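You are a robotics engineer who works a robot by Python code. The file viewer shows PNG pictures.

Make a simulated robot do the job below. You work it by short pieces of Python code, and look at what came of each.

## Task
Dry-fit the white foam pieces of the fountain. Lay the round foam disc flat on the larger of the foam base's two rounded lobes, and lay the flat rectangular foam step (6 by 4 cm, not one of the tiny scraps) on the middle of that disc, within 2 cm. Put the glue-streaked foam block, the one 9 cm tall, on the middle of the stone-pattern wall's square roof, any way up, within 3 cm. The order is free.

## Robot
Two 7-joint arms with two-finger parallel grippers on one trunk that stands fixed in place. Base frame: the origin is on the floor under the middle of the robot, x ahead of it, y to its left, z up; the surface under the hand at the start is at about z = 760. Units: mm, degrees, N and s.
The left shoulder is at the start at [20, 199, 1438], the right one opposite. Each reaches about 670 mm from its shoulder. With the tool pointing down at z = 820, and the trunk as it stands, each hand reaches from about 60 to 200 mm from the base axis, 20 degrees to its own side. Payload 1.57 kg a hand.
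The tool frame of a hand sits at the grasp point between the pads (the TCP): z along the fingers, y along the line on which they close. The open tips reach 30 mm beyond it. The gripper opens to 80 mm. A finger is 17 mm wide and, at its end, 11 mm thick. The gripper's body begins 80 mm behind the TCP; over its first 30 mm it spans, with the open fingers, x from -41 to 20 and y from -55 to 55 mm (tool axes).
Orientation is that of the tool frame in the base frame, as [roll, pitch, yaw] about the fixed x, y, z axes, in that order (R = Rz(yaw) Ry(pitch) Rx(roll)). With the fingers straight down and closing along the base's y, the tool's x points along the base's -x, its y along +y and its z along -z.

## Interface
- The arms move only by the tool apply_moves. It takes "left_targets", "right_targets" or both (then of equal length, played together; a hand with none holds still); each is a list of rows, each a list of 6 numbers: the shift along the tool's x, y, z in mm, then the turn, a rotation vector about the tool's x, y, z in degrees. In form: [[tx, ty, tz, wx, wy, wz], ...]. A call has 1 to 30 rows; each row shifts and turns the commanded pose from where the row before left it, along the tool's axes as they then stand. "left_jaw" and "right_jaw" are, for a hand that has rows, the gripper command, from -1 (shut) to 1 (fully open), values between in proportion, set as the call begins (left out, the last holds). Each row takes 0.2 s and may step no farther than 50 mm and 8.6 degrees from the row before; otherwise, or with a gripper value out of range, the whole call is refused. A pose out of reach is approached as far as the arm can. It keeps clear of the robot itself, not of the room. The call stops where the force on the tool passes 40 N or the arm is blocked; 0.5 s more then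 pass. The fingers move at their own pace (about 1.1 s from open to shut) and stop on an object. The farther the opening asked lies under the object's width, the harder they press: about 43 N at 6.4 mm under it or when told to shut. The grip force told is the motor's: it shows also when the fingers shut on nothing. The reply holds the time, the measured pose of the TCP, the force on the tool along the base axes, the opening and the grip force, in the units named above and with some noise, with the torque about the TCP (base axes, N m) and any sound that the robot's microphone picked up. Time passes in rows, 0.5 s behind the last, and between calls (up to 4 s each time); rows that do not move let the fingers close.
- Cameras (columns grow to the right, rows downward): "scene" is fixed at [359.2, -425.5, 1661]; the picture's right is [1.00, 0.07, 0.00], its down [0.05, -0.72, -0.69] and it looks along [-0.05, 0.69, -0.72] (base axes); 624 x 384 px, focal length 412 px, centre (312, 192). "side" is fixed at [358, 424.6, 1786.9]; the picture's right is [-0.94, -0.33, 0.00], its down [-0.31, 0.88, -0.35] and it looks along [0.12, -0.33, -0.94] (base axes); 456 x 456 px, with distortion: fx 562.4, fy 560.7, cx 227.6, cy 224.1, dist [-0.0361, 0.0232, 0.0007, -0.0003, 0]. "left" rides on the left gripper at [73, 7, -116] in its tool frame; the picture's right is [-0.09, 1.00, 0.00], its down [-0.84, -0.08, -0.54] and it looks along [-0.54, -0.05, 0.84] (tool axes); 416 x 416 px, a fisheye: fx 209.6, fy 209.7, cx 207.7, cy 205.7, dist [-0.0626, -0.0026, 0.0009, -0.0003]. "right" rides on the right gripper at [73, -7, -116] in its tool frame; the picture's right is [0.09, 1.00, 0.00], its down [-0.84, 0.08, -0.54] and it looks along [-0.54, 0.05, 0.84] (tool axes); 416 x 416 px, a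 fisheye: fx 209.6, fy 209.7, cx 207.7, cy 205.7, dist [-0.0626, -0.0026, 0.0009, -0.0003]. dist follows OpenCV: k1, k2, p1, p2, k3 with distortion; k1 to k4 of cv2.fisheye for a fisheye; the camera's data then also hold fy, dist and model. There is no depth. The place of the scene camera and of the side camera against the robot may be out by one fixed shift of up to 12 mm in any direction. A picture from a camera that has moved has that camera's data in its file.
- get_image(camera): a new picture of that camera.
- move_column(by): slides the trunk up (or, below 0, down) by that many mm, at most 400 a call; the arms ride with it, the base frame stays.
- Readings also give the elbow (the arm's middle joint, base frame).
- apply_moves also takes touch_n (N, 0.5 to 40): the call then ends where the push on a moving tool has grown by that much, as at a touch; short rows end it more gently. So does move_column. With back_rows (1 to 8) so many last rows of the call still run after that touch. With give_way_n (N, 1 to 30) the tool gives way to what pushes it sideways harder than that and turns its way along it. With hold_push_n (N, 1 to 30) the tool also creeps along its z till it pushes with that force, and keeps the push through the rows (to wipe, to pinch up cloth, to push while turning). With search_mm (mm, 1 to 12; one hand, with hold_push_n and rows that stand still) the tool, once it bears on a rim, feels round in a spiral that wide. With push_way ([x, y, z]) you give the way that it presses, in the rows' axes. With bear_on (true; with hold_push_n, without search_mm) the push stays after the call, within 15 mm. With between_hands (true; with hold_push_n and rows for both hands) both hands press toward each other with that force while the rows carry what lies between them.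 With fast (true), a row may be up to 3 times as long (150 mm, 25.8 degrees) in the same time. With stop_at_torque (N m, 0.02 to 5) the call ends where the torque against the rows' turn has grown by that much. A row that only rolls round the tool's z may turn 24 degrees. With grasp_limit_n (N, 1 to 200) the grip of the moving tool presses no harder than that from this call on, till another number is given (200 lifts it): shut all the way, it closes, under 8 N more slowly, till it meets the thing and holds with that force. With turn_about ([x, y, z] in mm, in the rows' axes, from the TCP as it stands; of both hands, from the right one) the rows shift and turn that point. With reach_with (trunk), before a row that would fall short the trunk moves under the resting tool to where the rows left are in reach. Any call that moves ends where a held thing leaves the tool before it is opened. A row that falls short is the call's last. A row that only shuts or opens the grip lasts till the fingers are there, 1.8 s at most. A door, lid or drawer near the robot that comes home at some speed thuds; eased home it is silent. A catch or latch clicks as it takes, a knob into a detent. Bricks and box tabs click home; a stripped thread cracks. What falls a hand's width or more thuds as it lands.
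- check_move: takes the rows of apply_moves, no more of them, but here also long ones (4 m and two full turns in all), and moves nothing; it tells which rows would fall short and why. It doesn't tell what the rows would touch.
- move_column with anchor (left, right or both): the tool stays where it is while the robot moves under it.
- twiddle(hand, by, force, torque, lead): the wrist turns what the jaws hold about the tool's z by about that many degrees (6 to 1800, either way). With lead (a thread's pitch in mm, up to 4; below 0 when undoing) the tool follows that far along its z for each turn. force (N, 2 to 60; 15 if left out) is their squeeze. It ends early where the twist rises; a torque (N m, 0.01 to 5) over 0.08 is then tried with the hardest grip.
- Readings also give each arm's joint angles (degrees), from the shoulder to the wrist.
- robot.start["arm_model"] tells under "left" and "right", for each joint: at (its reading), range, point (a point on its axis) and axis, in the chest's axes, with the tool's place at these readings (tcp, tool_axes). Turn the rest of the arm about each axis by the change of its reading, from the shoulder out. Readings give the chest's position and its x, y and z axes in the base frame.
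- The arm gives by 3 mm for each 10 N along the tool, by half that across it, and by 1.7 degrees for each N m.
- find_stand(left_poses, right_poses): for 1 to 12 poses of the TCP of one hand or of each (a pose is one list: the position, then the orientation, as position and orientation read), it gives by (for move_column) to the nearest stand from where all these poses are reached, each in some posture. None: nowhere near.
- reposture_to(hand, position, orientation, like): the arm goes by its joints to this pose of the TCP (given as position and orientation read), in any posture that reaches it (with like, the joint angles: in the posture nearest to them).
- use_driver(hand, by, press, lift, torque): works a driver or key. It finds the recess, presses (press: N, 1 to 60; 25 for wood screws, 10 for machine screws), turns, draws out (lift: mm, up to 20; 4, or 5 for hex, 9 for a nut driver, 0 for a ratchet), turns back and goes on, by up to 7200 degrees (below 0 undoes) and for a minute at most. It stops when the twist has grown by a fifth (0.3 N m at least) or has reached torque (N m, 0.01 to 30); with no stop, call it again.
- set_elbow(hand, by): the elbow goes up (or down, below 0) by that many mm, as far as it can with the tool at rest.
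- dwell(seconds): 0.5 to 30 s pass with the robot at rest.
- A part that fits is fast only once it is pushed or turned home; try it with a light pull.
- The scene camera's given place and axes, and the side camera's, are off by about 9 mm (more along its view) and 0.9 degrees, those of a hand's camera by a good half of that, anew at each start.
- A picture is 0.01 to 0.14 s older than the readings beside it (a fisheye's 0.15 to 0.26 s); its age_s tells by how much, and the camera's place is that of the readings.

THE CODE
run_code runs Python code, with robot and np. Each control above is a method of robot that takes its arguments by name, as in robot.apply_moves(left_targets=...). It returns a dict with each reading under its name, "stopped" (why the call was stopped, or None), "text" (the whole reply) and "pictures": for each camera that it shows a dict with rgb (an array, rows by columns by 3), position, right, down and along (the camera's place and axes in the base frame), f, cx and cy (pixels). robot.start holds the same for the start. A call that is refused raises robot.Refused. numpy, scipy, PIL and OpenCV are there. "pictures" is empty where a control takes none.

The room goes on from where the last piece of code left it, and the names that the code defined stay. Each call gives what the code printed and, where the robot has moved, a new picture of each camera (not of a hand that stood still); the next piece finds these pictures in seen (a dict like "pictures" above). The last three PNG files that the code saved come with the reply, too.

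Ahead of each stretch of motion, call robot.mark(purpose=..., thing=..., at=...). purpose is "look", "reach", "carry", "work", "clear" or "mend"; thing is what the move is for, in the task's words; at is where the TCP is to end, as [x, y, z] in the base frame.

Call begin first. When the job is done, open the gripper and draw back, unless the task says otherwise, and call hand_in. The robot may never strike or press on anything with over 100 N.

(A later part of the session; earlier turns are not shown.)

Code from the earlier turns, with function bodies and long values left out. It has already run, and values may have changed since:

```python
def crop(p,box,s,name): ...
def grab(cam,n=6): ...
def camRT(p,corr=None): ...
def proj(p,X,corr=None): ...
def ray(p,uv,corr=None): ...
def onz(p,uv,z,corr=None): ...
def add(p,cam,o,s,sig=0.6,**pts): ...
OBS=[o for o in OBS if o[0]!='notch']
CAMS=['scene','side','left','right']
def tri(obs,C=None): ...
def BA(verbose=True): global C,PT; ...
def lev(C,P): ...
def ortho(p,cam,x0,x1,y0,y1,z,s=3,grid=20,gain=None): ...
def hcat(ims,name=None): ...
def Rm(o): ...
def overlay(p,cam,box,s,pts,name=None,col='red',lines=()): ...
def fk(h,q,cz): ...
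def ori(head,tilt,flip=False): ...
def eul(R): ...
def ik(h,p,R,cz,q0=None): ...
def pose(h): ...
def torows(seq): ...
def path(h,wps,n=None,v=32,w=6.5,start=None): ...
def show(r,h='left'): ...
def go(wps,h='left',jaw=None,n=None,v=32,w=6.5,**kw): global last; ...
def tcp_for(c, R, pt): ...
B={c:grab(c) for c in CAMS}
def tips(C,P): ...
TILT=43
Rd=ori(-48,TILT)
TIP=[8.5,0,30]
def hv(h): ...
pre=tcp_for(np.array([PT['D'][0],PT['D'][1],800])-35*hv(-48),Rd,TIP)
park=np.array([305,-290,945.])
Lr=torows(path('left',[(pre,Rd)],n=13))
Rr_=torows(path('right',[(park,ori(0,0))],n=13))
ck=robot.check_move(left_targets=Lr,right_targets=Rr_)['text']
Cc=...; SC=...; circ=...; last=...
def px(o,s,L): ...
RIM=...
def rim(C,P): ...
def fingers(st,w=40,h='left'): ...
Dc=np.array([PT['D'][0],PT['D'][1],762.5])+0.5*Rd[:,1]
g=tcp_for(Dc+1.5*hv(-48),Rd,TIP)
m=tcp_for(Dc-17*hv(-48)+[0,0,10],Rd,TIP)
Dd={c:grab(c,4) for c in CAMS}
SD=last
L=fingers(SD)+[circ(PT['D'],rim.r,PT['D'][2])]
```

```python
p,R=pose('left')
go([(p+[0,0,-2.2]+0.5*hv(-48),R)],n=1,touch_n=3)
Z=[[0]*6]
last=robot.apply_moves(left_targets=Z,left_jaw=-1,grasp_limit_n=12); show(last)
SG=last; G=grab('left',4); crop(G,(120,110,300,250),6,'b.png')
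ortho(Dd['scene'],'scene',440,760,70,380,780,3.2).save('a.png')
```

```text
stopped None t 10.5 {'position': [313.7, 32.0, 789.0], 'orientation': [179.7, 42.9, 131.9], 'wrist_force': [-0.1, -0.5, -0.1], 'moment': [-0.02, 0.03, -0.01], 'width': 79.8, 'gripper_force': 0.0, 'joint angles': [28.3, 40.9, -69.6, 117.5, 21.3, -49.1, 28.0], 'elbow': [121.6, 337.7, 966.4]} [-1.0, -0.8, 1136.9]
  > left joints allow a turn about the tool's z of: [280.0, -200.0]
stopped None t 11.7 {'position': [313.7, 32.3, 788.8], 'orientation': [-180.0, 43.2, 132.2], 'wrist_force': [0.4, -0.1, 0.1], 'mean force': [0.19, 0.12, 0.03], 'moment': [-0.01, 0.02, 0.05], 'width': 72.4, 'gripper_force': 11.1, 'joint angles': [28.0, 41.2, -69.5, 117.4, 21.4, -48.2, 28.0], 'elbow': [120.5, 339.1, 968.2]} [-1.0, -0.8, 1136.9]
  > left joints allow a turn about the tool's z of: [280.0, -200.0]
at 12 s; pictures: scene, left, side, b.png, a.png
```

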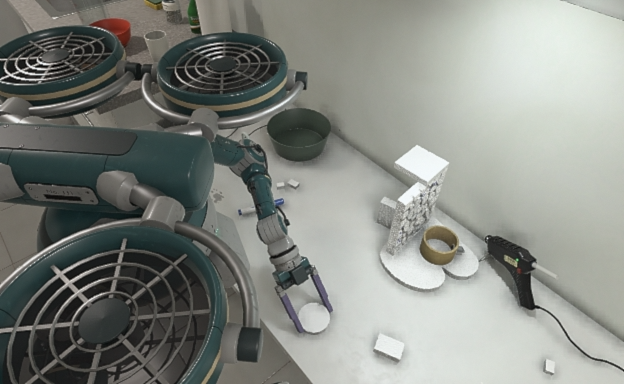

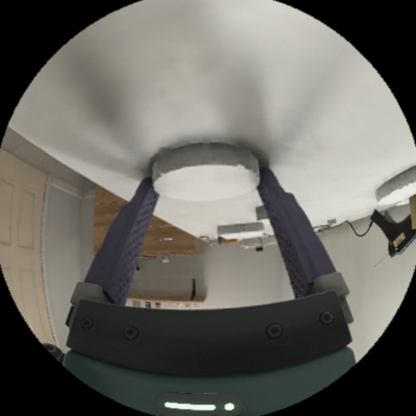

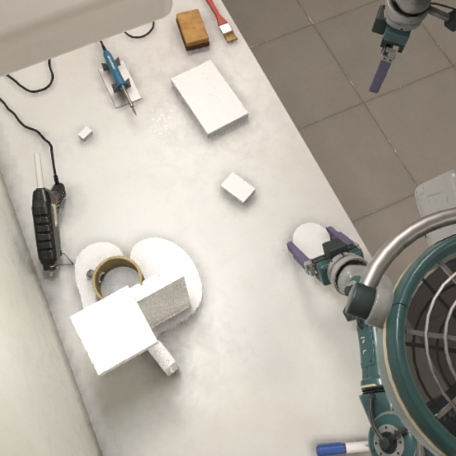

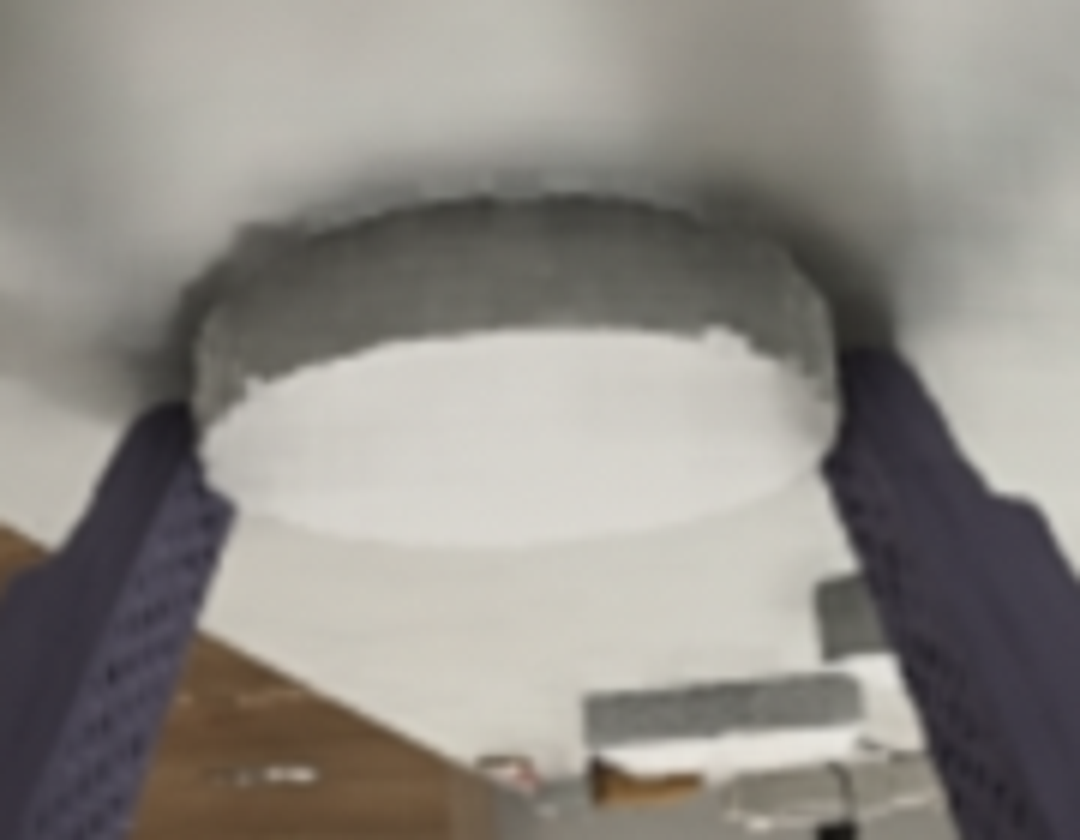

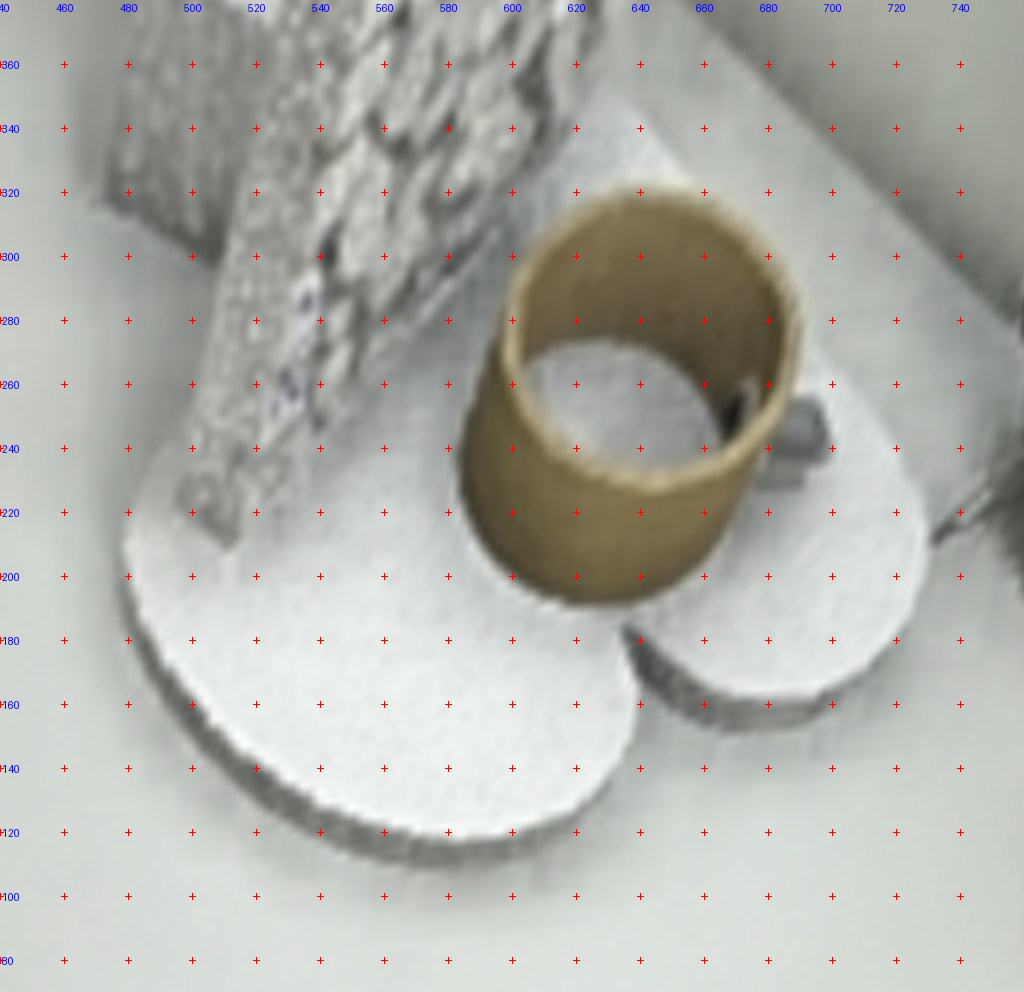

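```python
def boxpts(x,y,z,st=5):
    g=np.meshgrid(*[np.linspace(a,b,max(2,int(abs(b-a)/st)+1)) for a,b in(x,y,z)]); return np.c_[g[0].ravel(),g[1].ravel(),g[2].ravel()]
def cylpts(r,z0,z1):
    a,z=np.meshgrid(np.linspace(0,2*np.pi,40),np.linspace(z0,z1,12)); return np.c_[r*np.cos(a).ravel(),r*np.sin(a).ravel(),z.ravel()]
def handpts(w):
    w=w/2; P=[]
    for s in(-1,1): P+=[boxpts((-8.5,8.5),(s*w,s*(w+11)),(0,30)),boxpts((-9,9),(s*w,s*(w+15)),(-80,0))]
    P+=[boxpts((-20,20),(-55,55),(-125,-80)),boxpts((-43,-20),(-22,22),(-130,-80)),cylpts(42,-190,-125),cylpts(62,-260,-170),boxpts((40,102),(-15,28),(-150,-103))]
    return np.vstack(P)
def obox(c,ang,hx,hy,z0,z1):
    def f(P):
        d=P-np.array([c[0],c[1],(z0+z1)/2]); q=np.abs(np.c_[d@hv(ang),d@hv(ang+90),d[:,2]])-[hx,hy,(z1-z0)/2]
        return (np.linalg.norm(np.maximum(q,0),axis=1)+np.minimum(q.max(1),0)).min()
    return f
def ocyl(c,r,z0,z1):
    def f(P):
        q=np.c_[np.hypot(P[:,0]-c[0],P[:,1]-c[1])-r,np.abs(P[:,2]-(z0+z1)/2)-(z1-z0)/2]
        return (np.linalg.norm(np.maximum(q,0),axis=1)+np.minimum(q.max(1),0)).min()
    return f
RC=np.mean([PT[n] for n in['R1','R2','R3','R4']],0); BC=np.mean([PT[n] for n in['B1','B2','B3','B4']],0); print(RC,BC)
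wc=(PT['W1']+PT['W2'])/2+86*hv(50.5)+2*hv(-39.5)
OB={'wall':obox(wc,50.5,86,13,780,982),'roof':obox(RC,50.5,47,47,978,997),'ring':ocyl((628,236),45,780,835),'block':obox(BC,-29.5,23,12,760,851),'lobe':ocyl((557,185),80,760,780),'table':lambda P:P[:,2].min()-761}
def clear(seq,w,extra=None):
    H=handpts(w)
    if extra is not None:H=np.vstack([H,extra])
    return {k:(round(float(min(v)),1),int(np.argmin(v))) for k,v in {k:[f(p+H@R.T) for p,R in seq] for k,f in OB.items()}.items()}
p,R=pose('left'); dloc=R.T@(np.array([322.5,22.3,761])-p); dpts=(np.vstack([circ(PT['D'],37.5,761),circ(PT['D'],37.5,775)])-p)@R
RdP=ori(24,TILT); DT=np.array([568,162,780.])
wD=[(p+[12,2,35],ori(-46,TILT)),(tcp_for([440,80,825],ori(-5,TILT),dloc),ori(-5,TILT)),(tcp_for(DT-55*hv(24)+[0,0,38],RdP,dloc),RdP),(tcp_for(DT+[0,0,14],RdP,dloc),RdP)]
seq=path('left',wD); fin=(tcp_for(DT+[0,0,-3],RdP,dloc),RdP)
print(len(seq),clear(seq,73,dpts),clear([fin],80))
print(robot.check_move(left_targets=torows(seq+[fin]))['text'])
```

```text
[556.  333.7 997. ] [499.1 330.1 849.8]
17 {'wall': (9.0, 15), 'roof': (126.5, 16), 'ring': (12.8, 16), 'block': (105.5, 16), 'lobe': (13.9, 16), 'table': (0.0, 0)} {'wall': (5.8, 0), 'roof': (136.0, 0), 'ring': (26.5, 0), 'block': (102.1, 0), 'lobe': (-2.9, 0), 'table': (16.1, 0)}
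every row is in reach
at 12 s; pictures: scene, side
```

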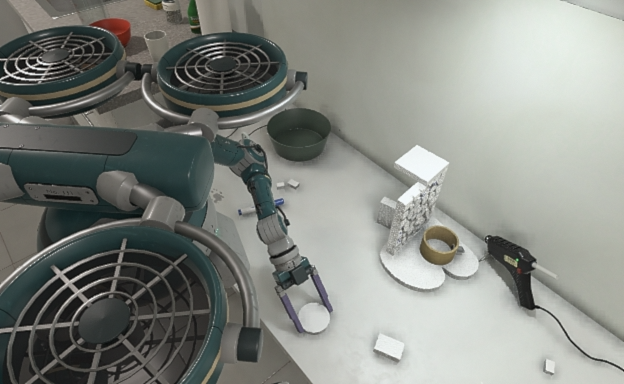

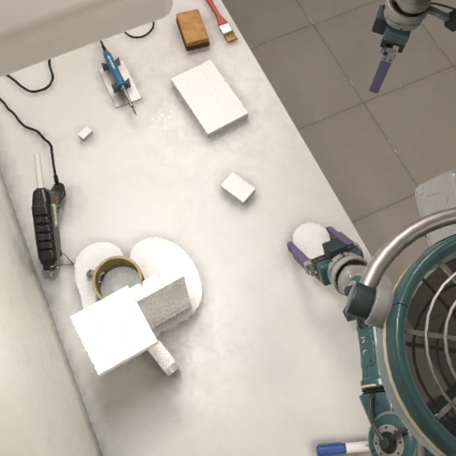

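```python
RdP=ori(25,TILT); nrm=hv(115)
wD=[wD[0],wD[1],(tcp_for(DT-60*hv(25)-14*nrm+[0,0,38],RdP,dloc),RdP),(tcp_for(DT-10*hv(25)-5*nrm+[0,0,16],RdP,dloc),RdP)]
robot.mark(purpose='carry',thing='round foam disc',at=tcp_for(DT,RdP,dloc).tolist())
go(wD,n=20)
Ee={c:grab(c,4) for c in CAMS}; SE=last
p,R=pose('left'); held=p+dpts@R.T
L=fingers(SE,36.5)+[held[60:],circ(DT,37.5,780)]
hcat([overlay(Ee['scene'],'scene',(360,200,470,310),6.5,{},lines=L),overlay(Ee['side'],'side',(115,215,235,335),6,{},lines=L)],'a.png')
overlay(Ee['left'],'left',(90,70,370,310),4.2,{k:PT[k] for k in('WB1','WB2')},'b.png',lines=L[2:])
overlay(Ee['right'],'right',(320,200,416,310),8,{},'c.png',lines=L)
```

```text
stopped None t 16.2 {'position': [549.9, 148.5, 823.9], 'orientation': [-179.8, 43.0, -154.9], 'wrist_force': [-0.4, -0.5, 0.2], 'moment': [0.0, -0.04, 0.0], 'width': 72.1, 'gripper_force': 9.9, 'joint angles': [53.5, 1.8, -48.8, 45.5, -0.2, -65.2, 65.6], 'elbow': [223.9, 188.3, 1009.5]} [-1.0, -0.8, 1136.9]
  > left joints allow a turn about the tool's z of: [260.0, -120.0]
at 16 s; pictures: scene, left, side, a.png, b.png, c.png
```

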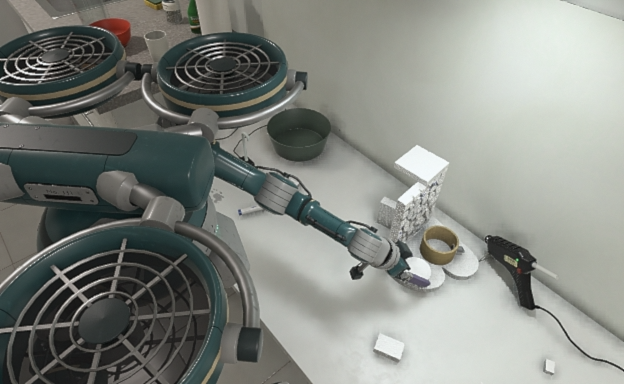

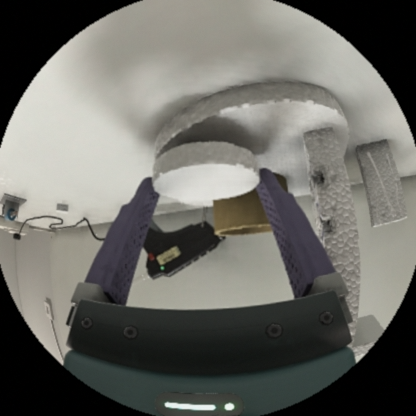

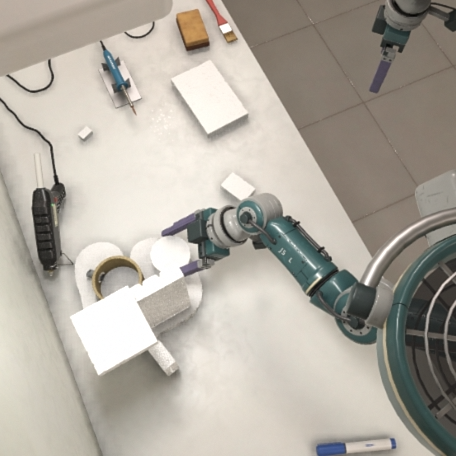

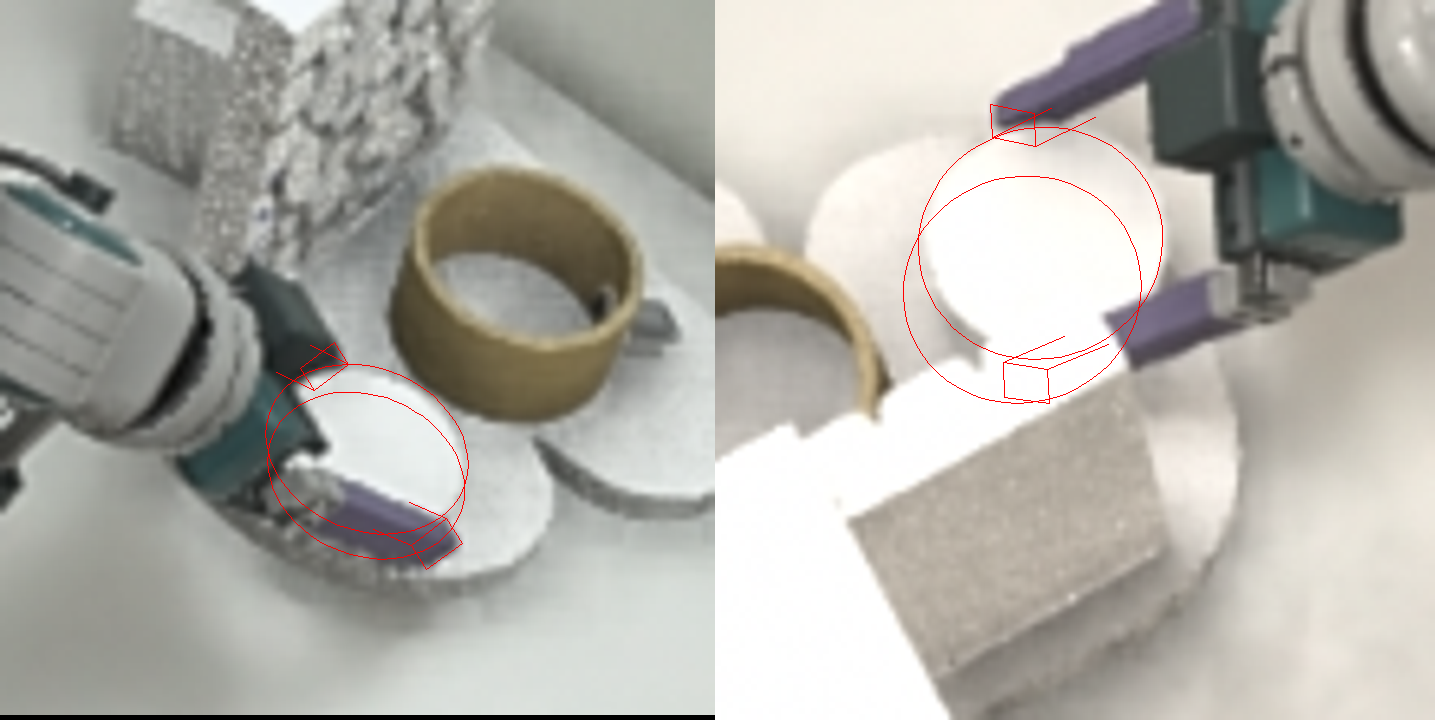

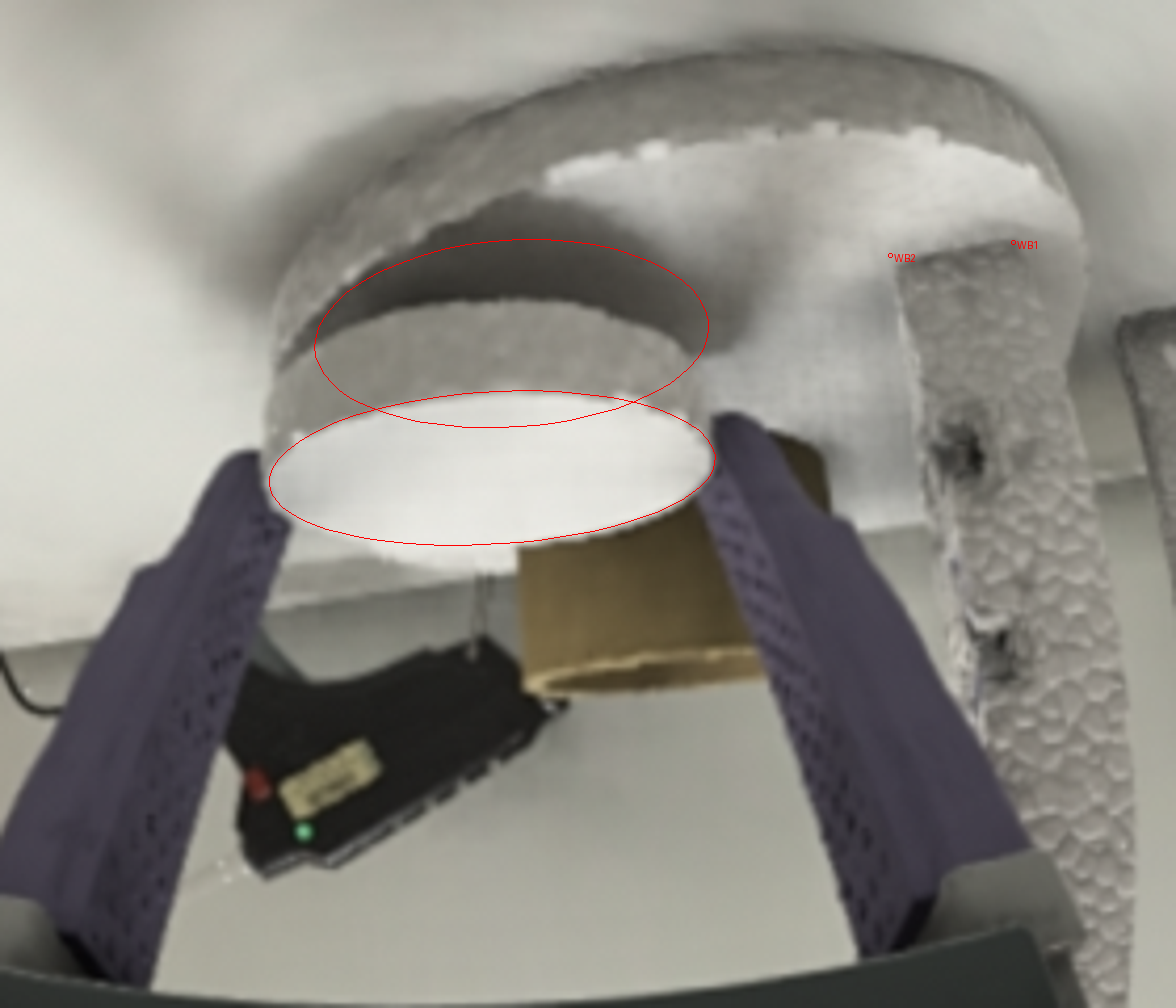

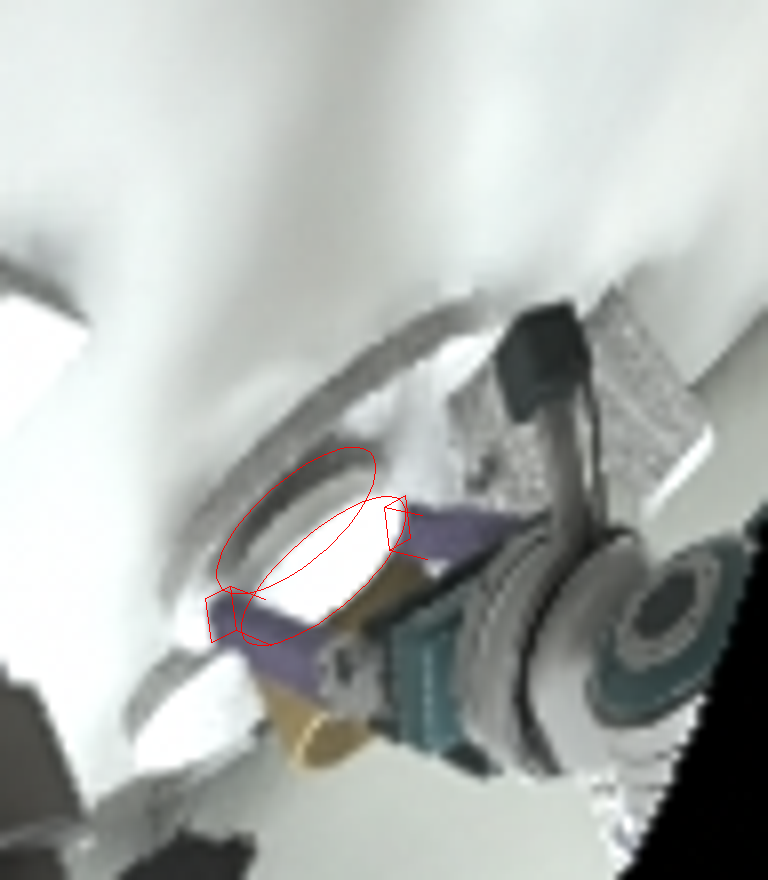

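```python
DT2=DT+2*nrm+1*hv(25)
go([(tcp_for(DT2+[0,0,6],RdP,dloc),RdP),(tcp_for(DT2+[0,0,-2],RdP,dloc),RdP)],n=10,touch_n=2.5)
F=grab('left',4); crop(F,(120,100,320,250),5.5,'b.png'); print(pose('left')[0]+pose('left')[1]@dloc)
```

```text
stopped stopped in row 10 (left hand): the force on the tool changed by as much as was asked; the commanded pose now lies on the row's line, as far along as the tool got t 18.9 {'position': [555.3, 157.5, 807.6], 'orientation': [180.0, 42.8, -155.2], 'wrist_force': [-0.6, -0.1, 0.9], 'moment': [0.01, -0.01, -0.03], 'width': 72.1, 'gripper_force': 10.5, 'joint angles': [55.1, -0.4, -48.7, 35.3, -0.6, -57.9, 65.7], 'elbow': [224.4, 178.9, 1014.7]} [-0.9, -0.8, 1136.9]
  > left joints allow a turn about the tool's z of: [260.0, -120.0]
  > stopped in row 10 (left hand): the force on the tool changed by as much as was asked; the commanded pose now lies on the row's line, as far along as the tool got
[567.3 162.8 779.7]
at 19 s; pictures: scene, left, side, b.png
```

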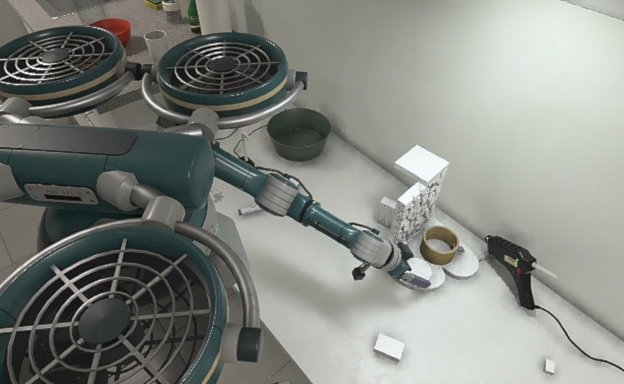

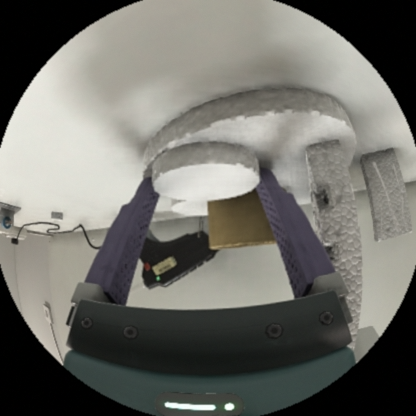

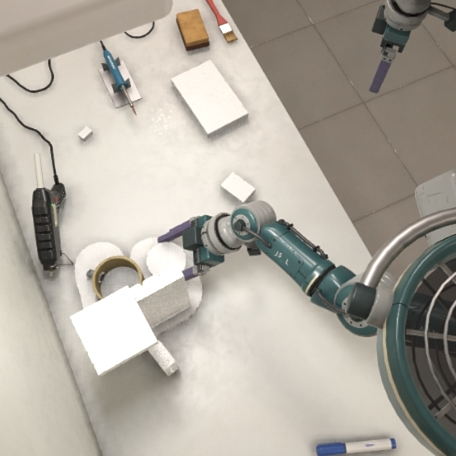

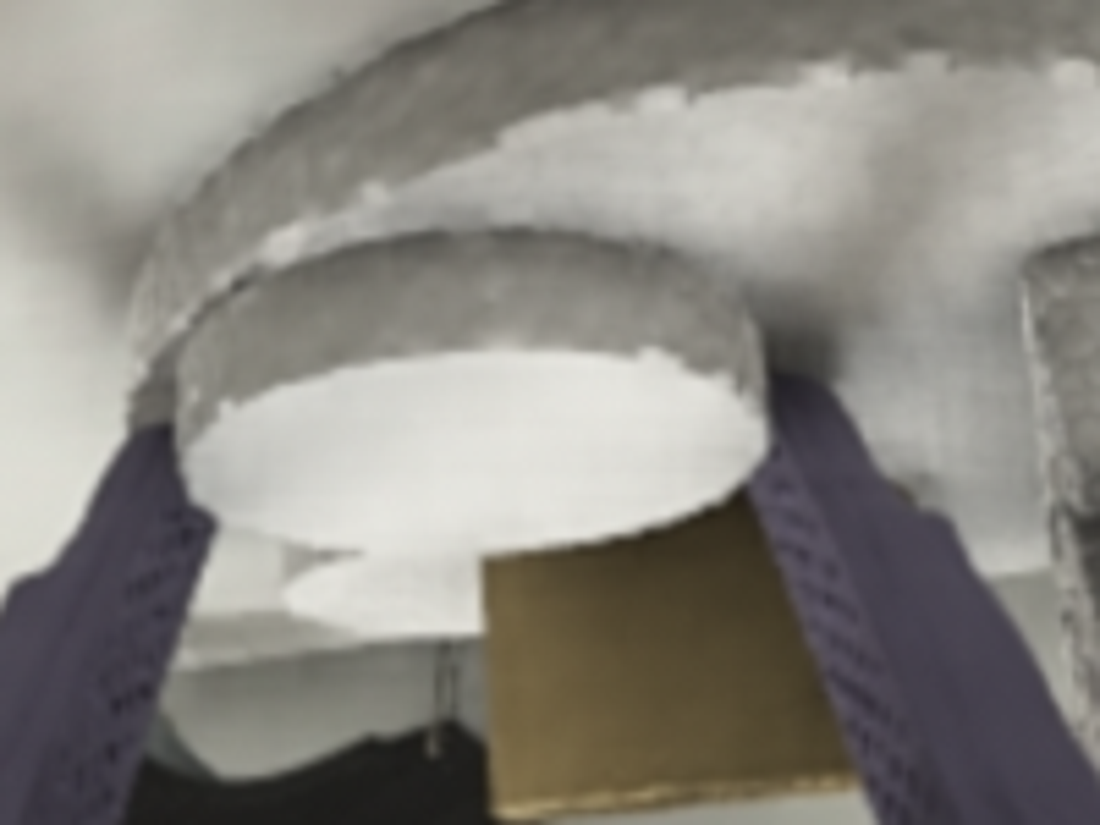

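```python
p,R=pose('left'); SCn=np.mean([PT[n] for n in['S1','S2','S3','S4']],0); HS=-19.8; Rs=ori(HS,TILT); print(SCn)
preS=tcp_for(np.array([SCn[0],SCn[1],797])-28*hv(HS),Rs,TIP)
w1=p-28*hv(25)+[0,0,30]
wS=[(w1,R),(p-70*hv(25)-25*nrm+[0,0,42],ori(20,TILT)),(preS,Rs)]
seq=path('left',wS,n=14); gS=tcp_for([SCn[0],SCn[1],763],Rs,TIP)
print(clear(seq,80)); ck=robot.check_move(left_targets=torows(seq+[(gS,Rs)]))['text']; print(ck)
if 'short' not in ck:
    robot.mark(purpose='clear',thing='round foam disc',at=w1.tolist())
    last=robot.apply_moves(left_targets=Z,left_jaw=1); show(last)
    robot.mark(purpose='reach',thing='flat rectangular foam step',at=gS.tolist())
    go(wS,n=14)
    Ff={c:grab(c,4) for c in CAMS}; SF=last
    sq=[PT[n] for n in['S1','S2','S3','S4','S1']]
    L=fingers(SF)+[sq]
    overlay(Ff['left'],'left',(120,90,300,250),6,{},'b.png',lines=L)
    hcat([ortho(Ff[c],c,470,690,90,300,793.5,3.2) for c in('scene','side')],'a.png')
```

```text
[493.4 -33.  780.8]
{'wall': (3.6, 2), 'roof': (132.4, 1), 'ring': (27.3, 0), 'block': (101.1, 1), 'lobe': (-0.2, 0), 'table': (18.8, 0)}
every row is in reach
stopped None t 19.6 {'position': [554.5, 157.0, 808.2], 'orientation': [179.9, 42.8, -155.1], 'wrist_force': [0.0, -0.5, 0.5], 'mean force': [0.02, -0.33, 0.18], 'moment': [-0.03, -0.04, 0.03], 'width': 80.0, 'gripper_force': 0.0, 'joint angles': [54.7, -0.1, -48.7, 36.3, -0.7, -58.4, 65.7], 'elbow': [225.4, 179.1, 1012.3]} [-1.0, -0.8, 1136.9]
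  > left joints allow a turn about the tool's z of: [260.0, -120.0]
stopped None t 23.1 {'position': [452.3, -17.9, 823.0], 'orientation': [179.8, 42.8, 160.1], 'wrist_force': [0.3, -0.3, -0.7], 'moment': [0.01, -0.01, 0.0], 'width': 80.0, 'gripper_force': 0.0, 'joint angles': [41.1, 7.7, -60.4, 83.1, 11.1, -65.0, 42.4], 'elbow': [182.8, 206.8, 968.4]} [-1.0, -0.8, 1136.9]
  > left joints allow a turn about the tool's z of: [290.0, -110.0]
at 23 s; pictures: scene, left, side, b.png, a.png
```

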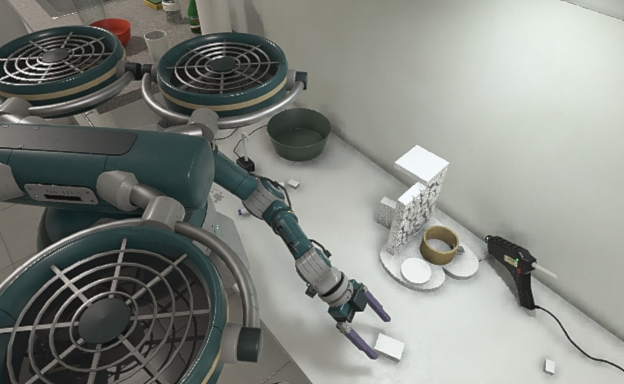

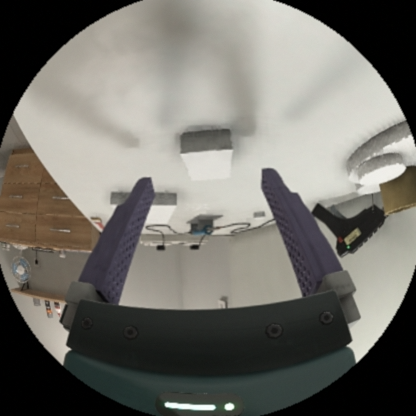

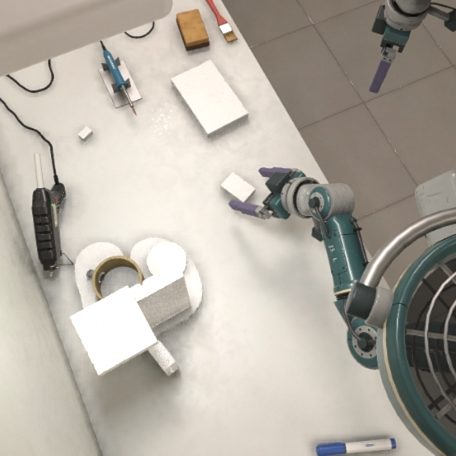

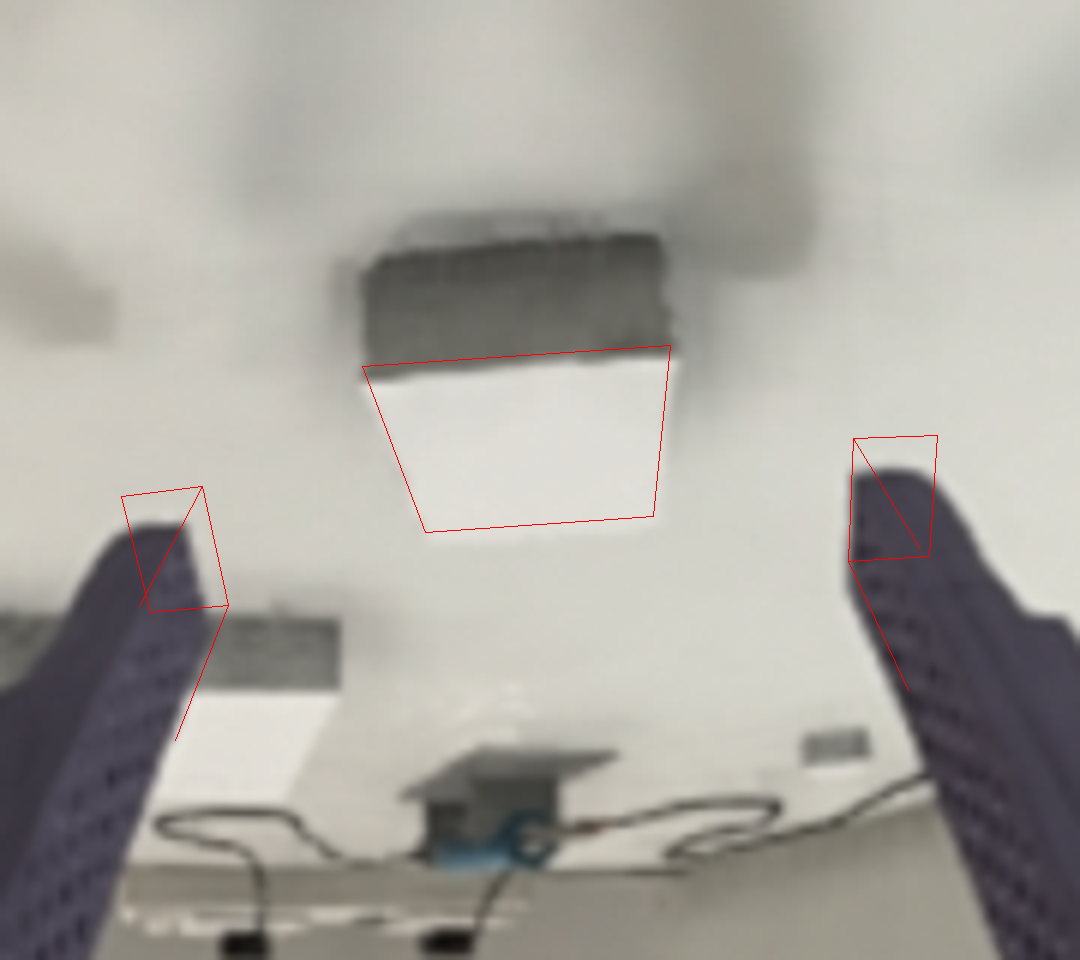

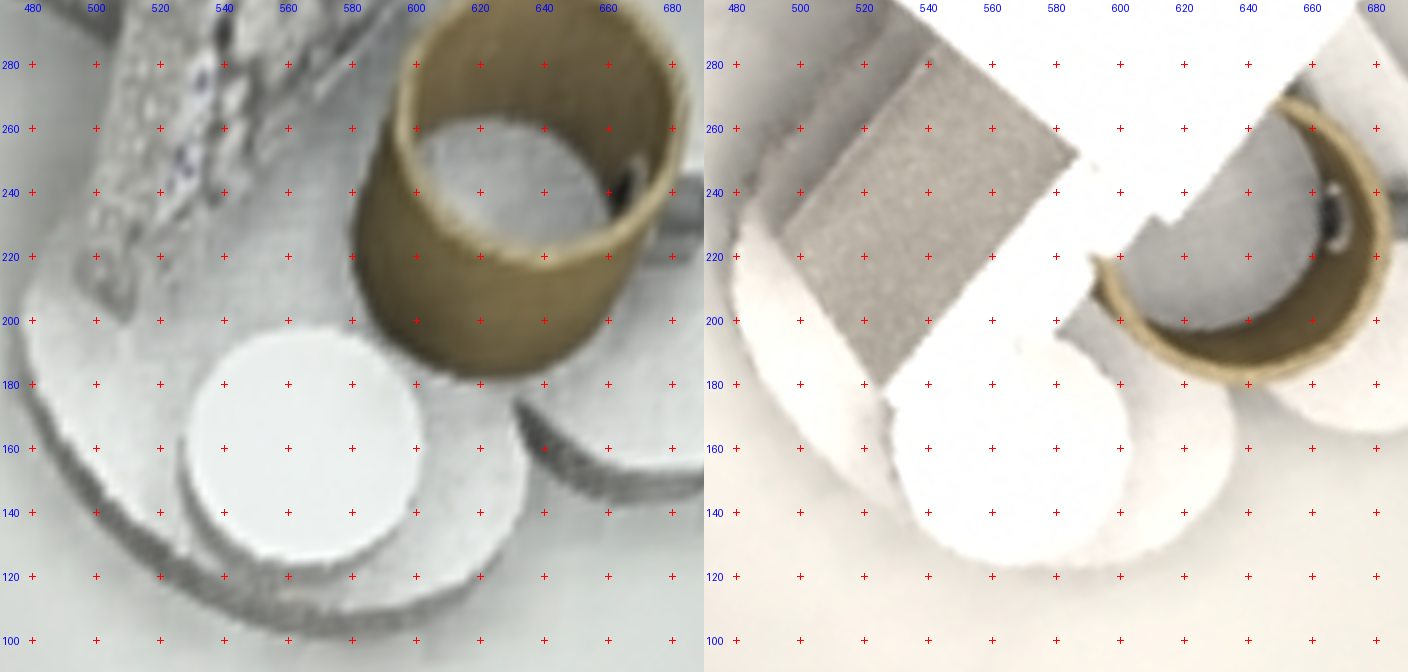

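```python
go([(gS+[0,0,0.5],Rs)],n=5,jaw=0.4)
last=robot.apply_moves(left_targets=Z,left_jaw=-1,grasp_limit_n=10); show(last)
SG2=last; G=grab('left',4); overlay(G,'left',(120,90,300,250),6,{},'b.png',lines=[sq])
p,R=pose('left'); sloc=R.T@(np.array([SCn[0],SCn[1],761])-p); sloc[1]=0; spts=(np.vstack([sq,np.array(sq)-[0,0,20]])-p)@R
RsP=ori(18,TILT); ST=np.array([567,162.5,793.5])
wP=[(p+[-2,3,35],Rs),(tcp_for([530,100,828],ori(8,TILT),sloc),ori(8,TILT)),(tcp_for(ST+[0,0,12],RsP,sloc),RsP)]
seq=path('left',wP,n=14); fin=(tcp_for(ST+[0,0,-2],RsP,sloc),RsP)
print(clear(seq,40,spts),clear([fin],55)); print(robot.check_move(left_targets=torows(seq+[fin]))['text'])
print(np.array([q+Q@sloc for q,Q in seq]))
```

```text
stopped None t 24.6 {'position': [482.4, -28.9, 791.1], 'orientation': [180.0, 42.8, 160.0], 'wrist_force': [-0.2, -0.2, -0.2], 'moment': [-0.03, 0.02, 0.0], 'width': 61.4, 'gripper_force': 0.1, 'joint angles': [43.8, 0.7, -60.5, 63.0, 11.5, -52.4, 39.7], 'elbow': [195.3, 175.5, 974.7]} [-1.0, -0.8, 1136.9]
  > left joints allow a turn about the tool's z of: [280.0, -110.0]
stopped None t 26.6 {'position': [482.4, -29.0, 790.7], 'orientation': [179.9, 42.8, 160.0], 'wrist_force': [-0.7, 0.1, 0.3], 'mean force': [0.19, -0.08, -0.06], 'moment': [-0.02, 0.01, -0.03], 'width': 38.7, 'gripper_force': 10.4, 'joint angles': [43.8, 0.7, -60.5, 62.8, 11.5, -52.4, 39.7], 'elbow': [195.3, 175.5, 974.7]} [-1.0, -0.8, 1136.9]
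  > left joints allow a turn about the tool's z of: [280.0, -110.0]
{'wall': (12.9, 14), 'roof': (115.3, 14), 'ring': (15.7, 14), 'block': (120.3, 14), 'lobe': (25.0, 14), 'table': (-0.5, 0)} {'wall': (12.9, 0), 'roof': (122.3, 0), 'ring': (22.0, 0), 'block': (112.8, 0), 'lobe': (13.4, 0), 'table': (32.4, 0)}
every row is in reach
[[493.4 -33.  761. ]
 [492.7 -32.8 769.1]
 [491.8 -31.8 784.8]
 [491.7 -28.6 798.6]
 [494.  -18.  806.6]
 [498.5  -0.5 813.5]
 [504.5  21.7 819.2]
 [511.7  46.2 823.5]
 [519.4  70.7 826.5]
 [527.2  92.9 827.9]
 [535.1 111.3 827.1]
 [544.6 128.8 822.5]
 [555.4 145.8 815. ]
 [563.1 157.  808.8]
 [567.  162.5 805.5]]
at 27 s; pictures: scene, left, side, b.png
```

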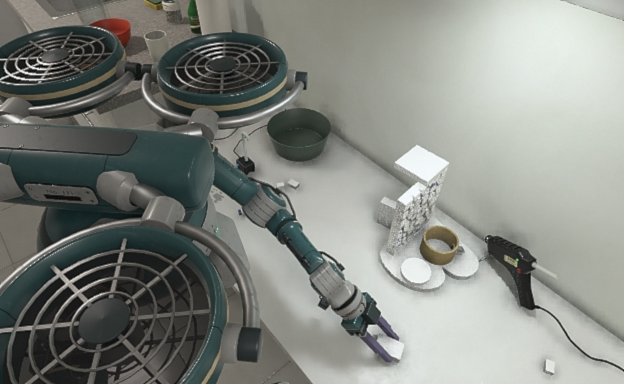

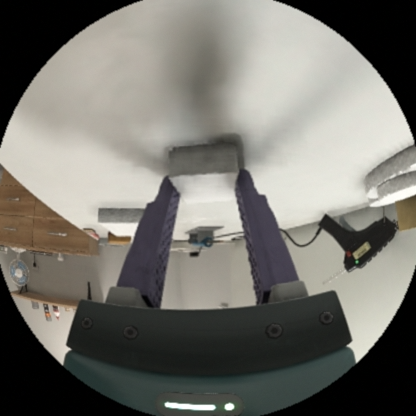

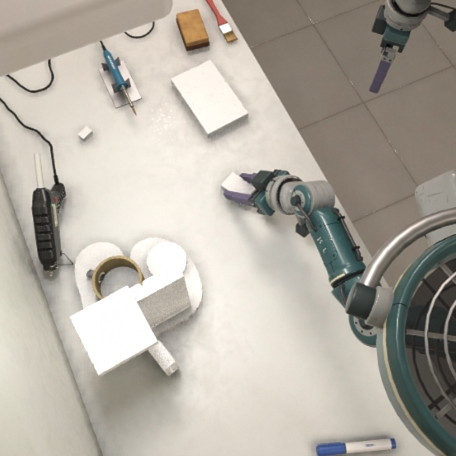

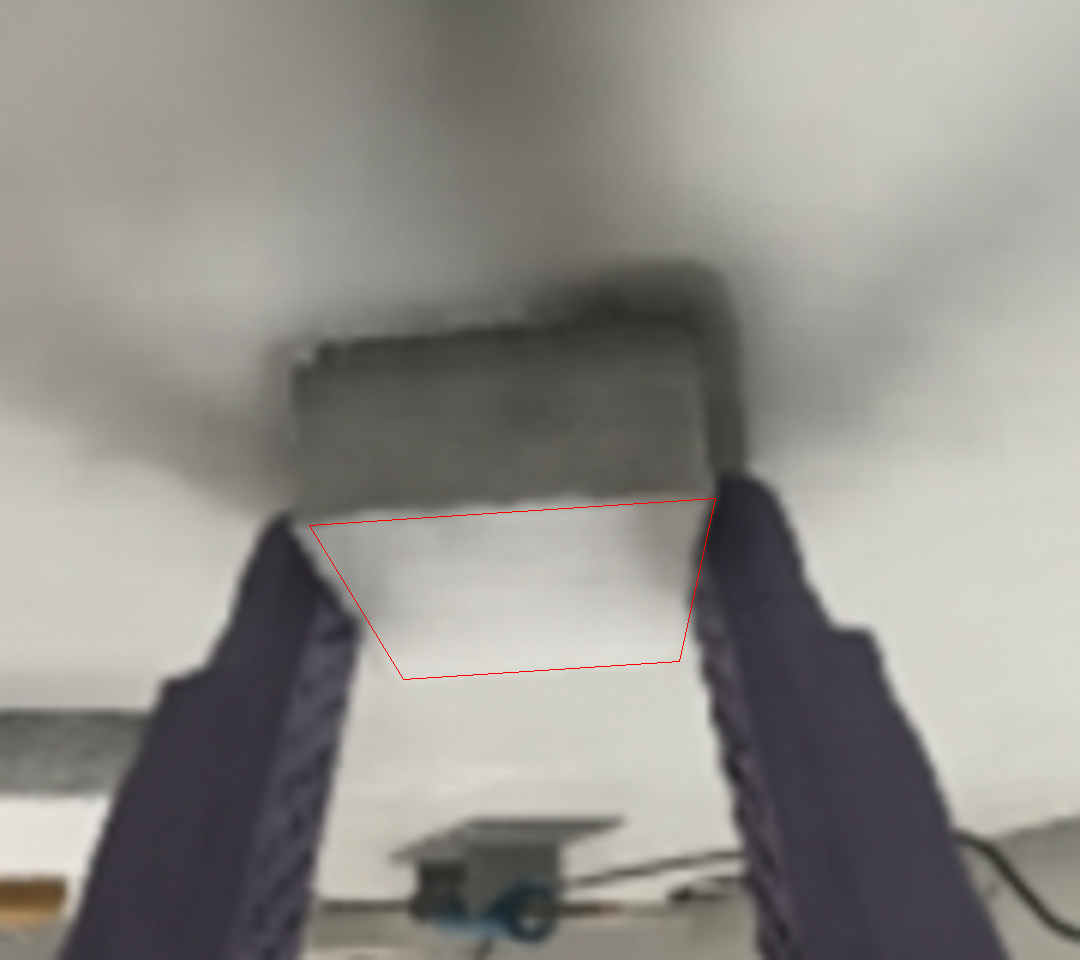

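```python
RsP=ori(20,TILT); wP[-1]=(tcp_for(ST+[0,0,12],RsP,sloc),RsP)
robot.mark(purpose='carry',thing='flat rectangular foam step',at=tcp_for(ST,RsP,sloc).tolist())
go(wP,n=14)
if last['stopped'] is None and 35<last['left_width']<42:
    go([(tcp_for(ST+[0,0,-2.5],RsP,sloc),RsP)],n=7,touch_n=2.5)
print(pose('left')[0]+pose('left')[1]@sloc)
Gg={c:grab(c,4) for c in CAMS}
crop(Gg['left'],(110,90,310,250),5.5,'b.png')
hcat([crop(Gg['scene'],(370,220,470,310),7,'t.png'),crop(Gg['side'],(125,215,215,305),7,'t.png')],'a.png')
crop(Gg['left'],(290,110,416,300),6,'c.png')
```

```text
stopped None t 29.9 {'position': [552.8, 157.8, 836.5], 'orientation': [-179.7, 43.0, -159.4], 'wrist_force': [-0.3, 0.2, -0.5], 'moment': [-0.01, 0.0, -0.02], 'width': 38.7, 'gripper_force': 9.7, 'joint angles': [52.0, 6.7, -46.4, 53.5, 3.0, -65.9, 58.3], 'elbow': [217.9, 209.9, 1001.8]} [-1.0, -0.8, 1136.7]
  > left joints allow a turn about the tool's z of: [270.0, -140.0]
stopped stopped in row 7 (left hand): the force on the tool changed by as much as was asked; the commanded pose now lies on the row's line, as far along as the tool got t 31.9 {'position': [557.4, 158.2, 823.5], 'orientation': [-179.7, 43.0, -160.1], 'wrist_force': [0.1, -0.3, 1.3], 'moment': [0.0, 0.01, -0.01], 'width': 38.7, 'gripper_force': 10.0, 'joint angles': [52.6, 4.9, -46.7, 47.2, 2.5, -61.0, 58.2], 'elbow': [221.4, 200.7, 1005.3]} [-0.9, -0.8, 1136.7]
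  > left joints allow a turn about the tool's z of: [260.0, -140.0]
  > stopped in row 7 (left hand): the force on the tool changed by as much as was asked; the commanded pose now lies on the row's line, as far along as the tool got
[568.5 162.1 793.8]
at 32 s; pictures: scene, left, side, t.png, a.png, c.png
```

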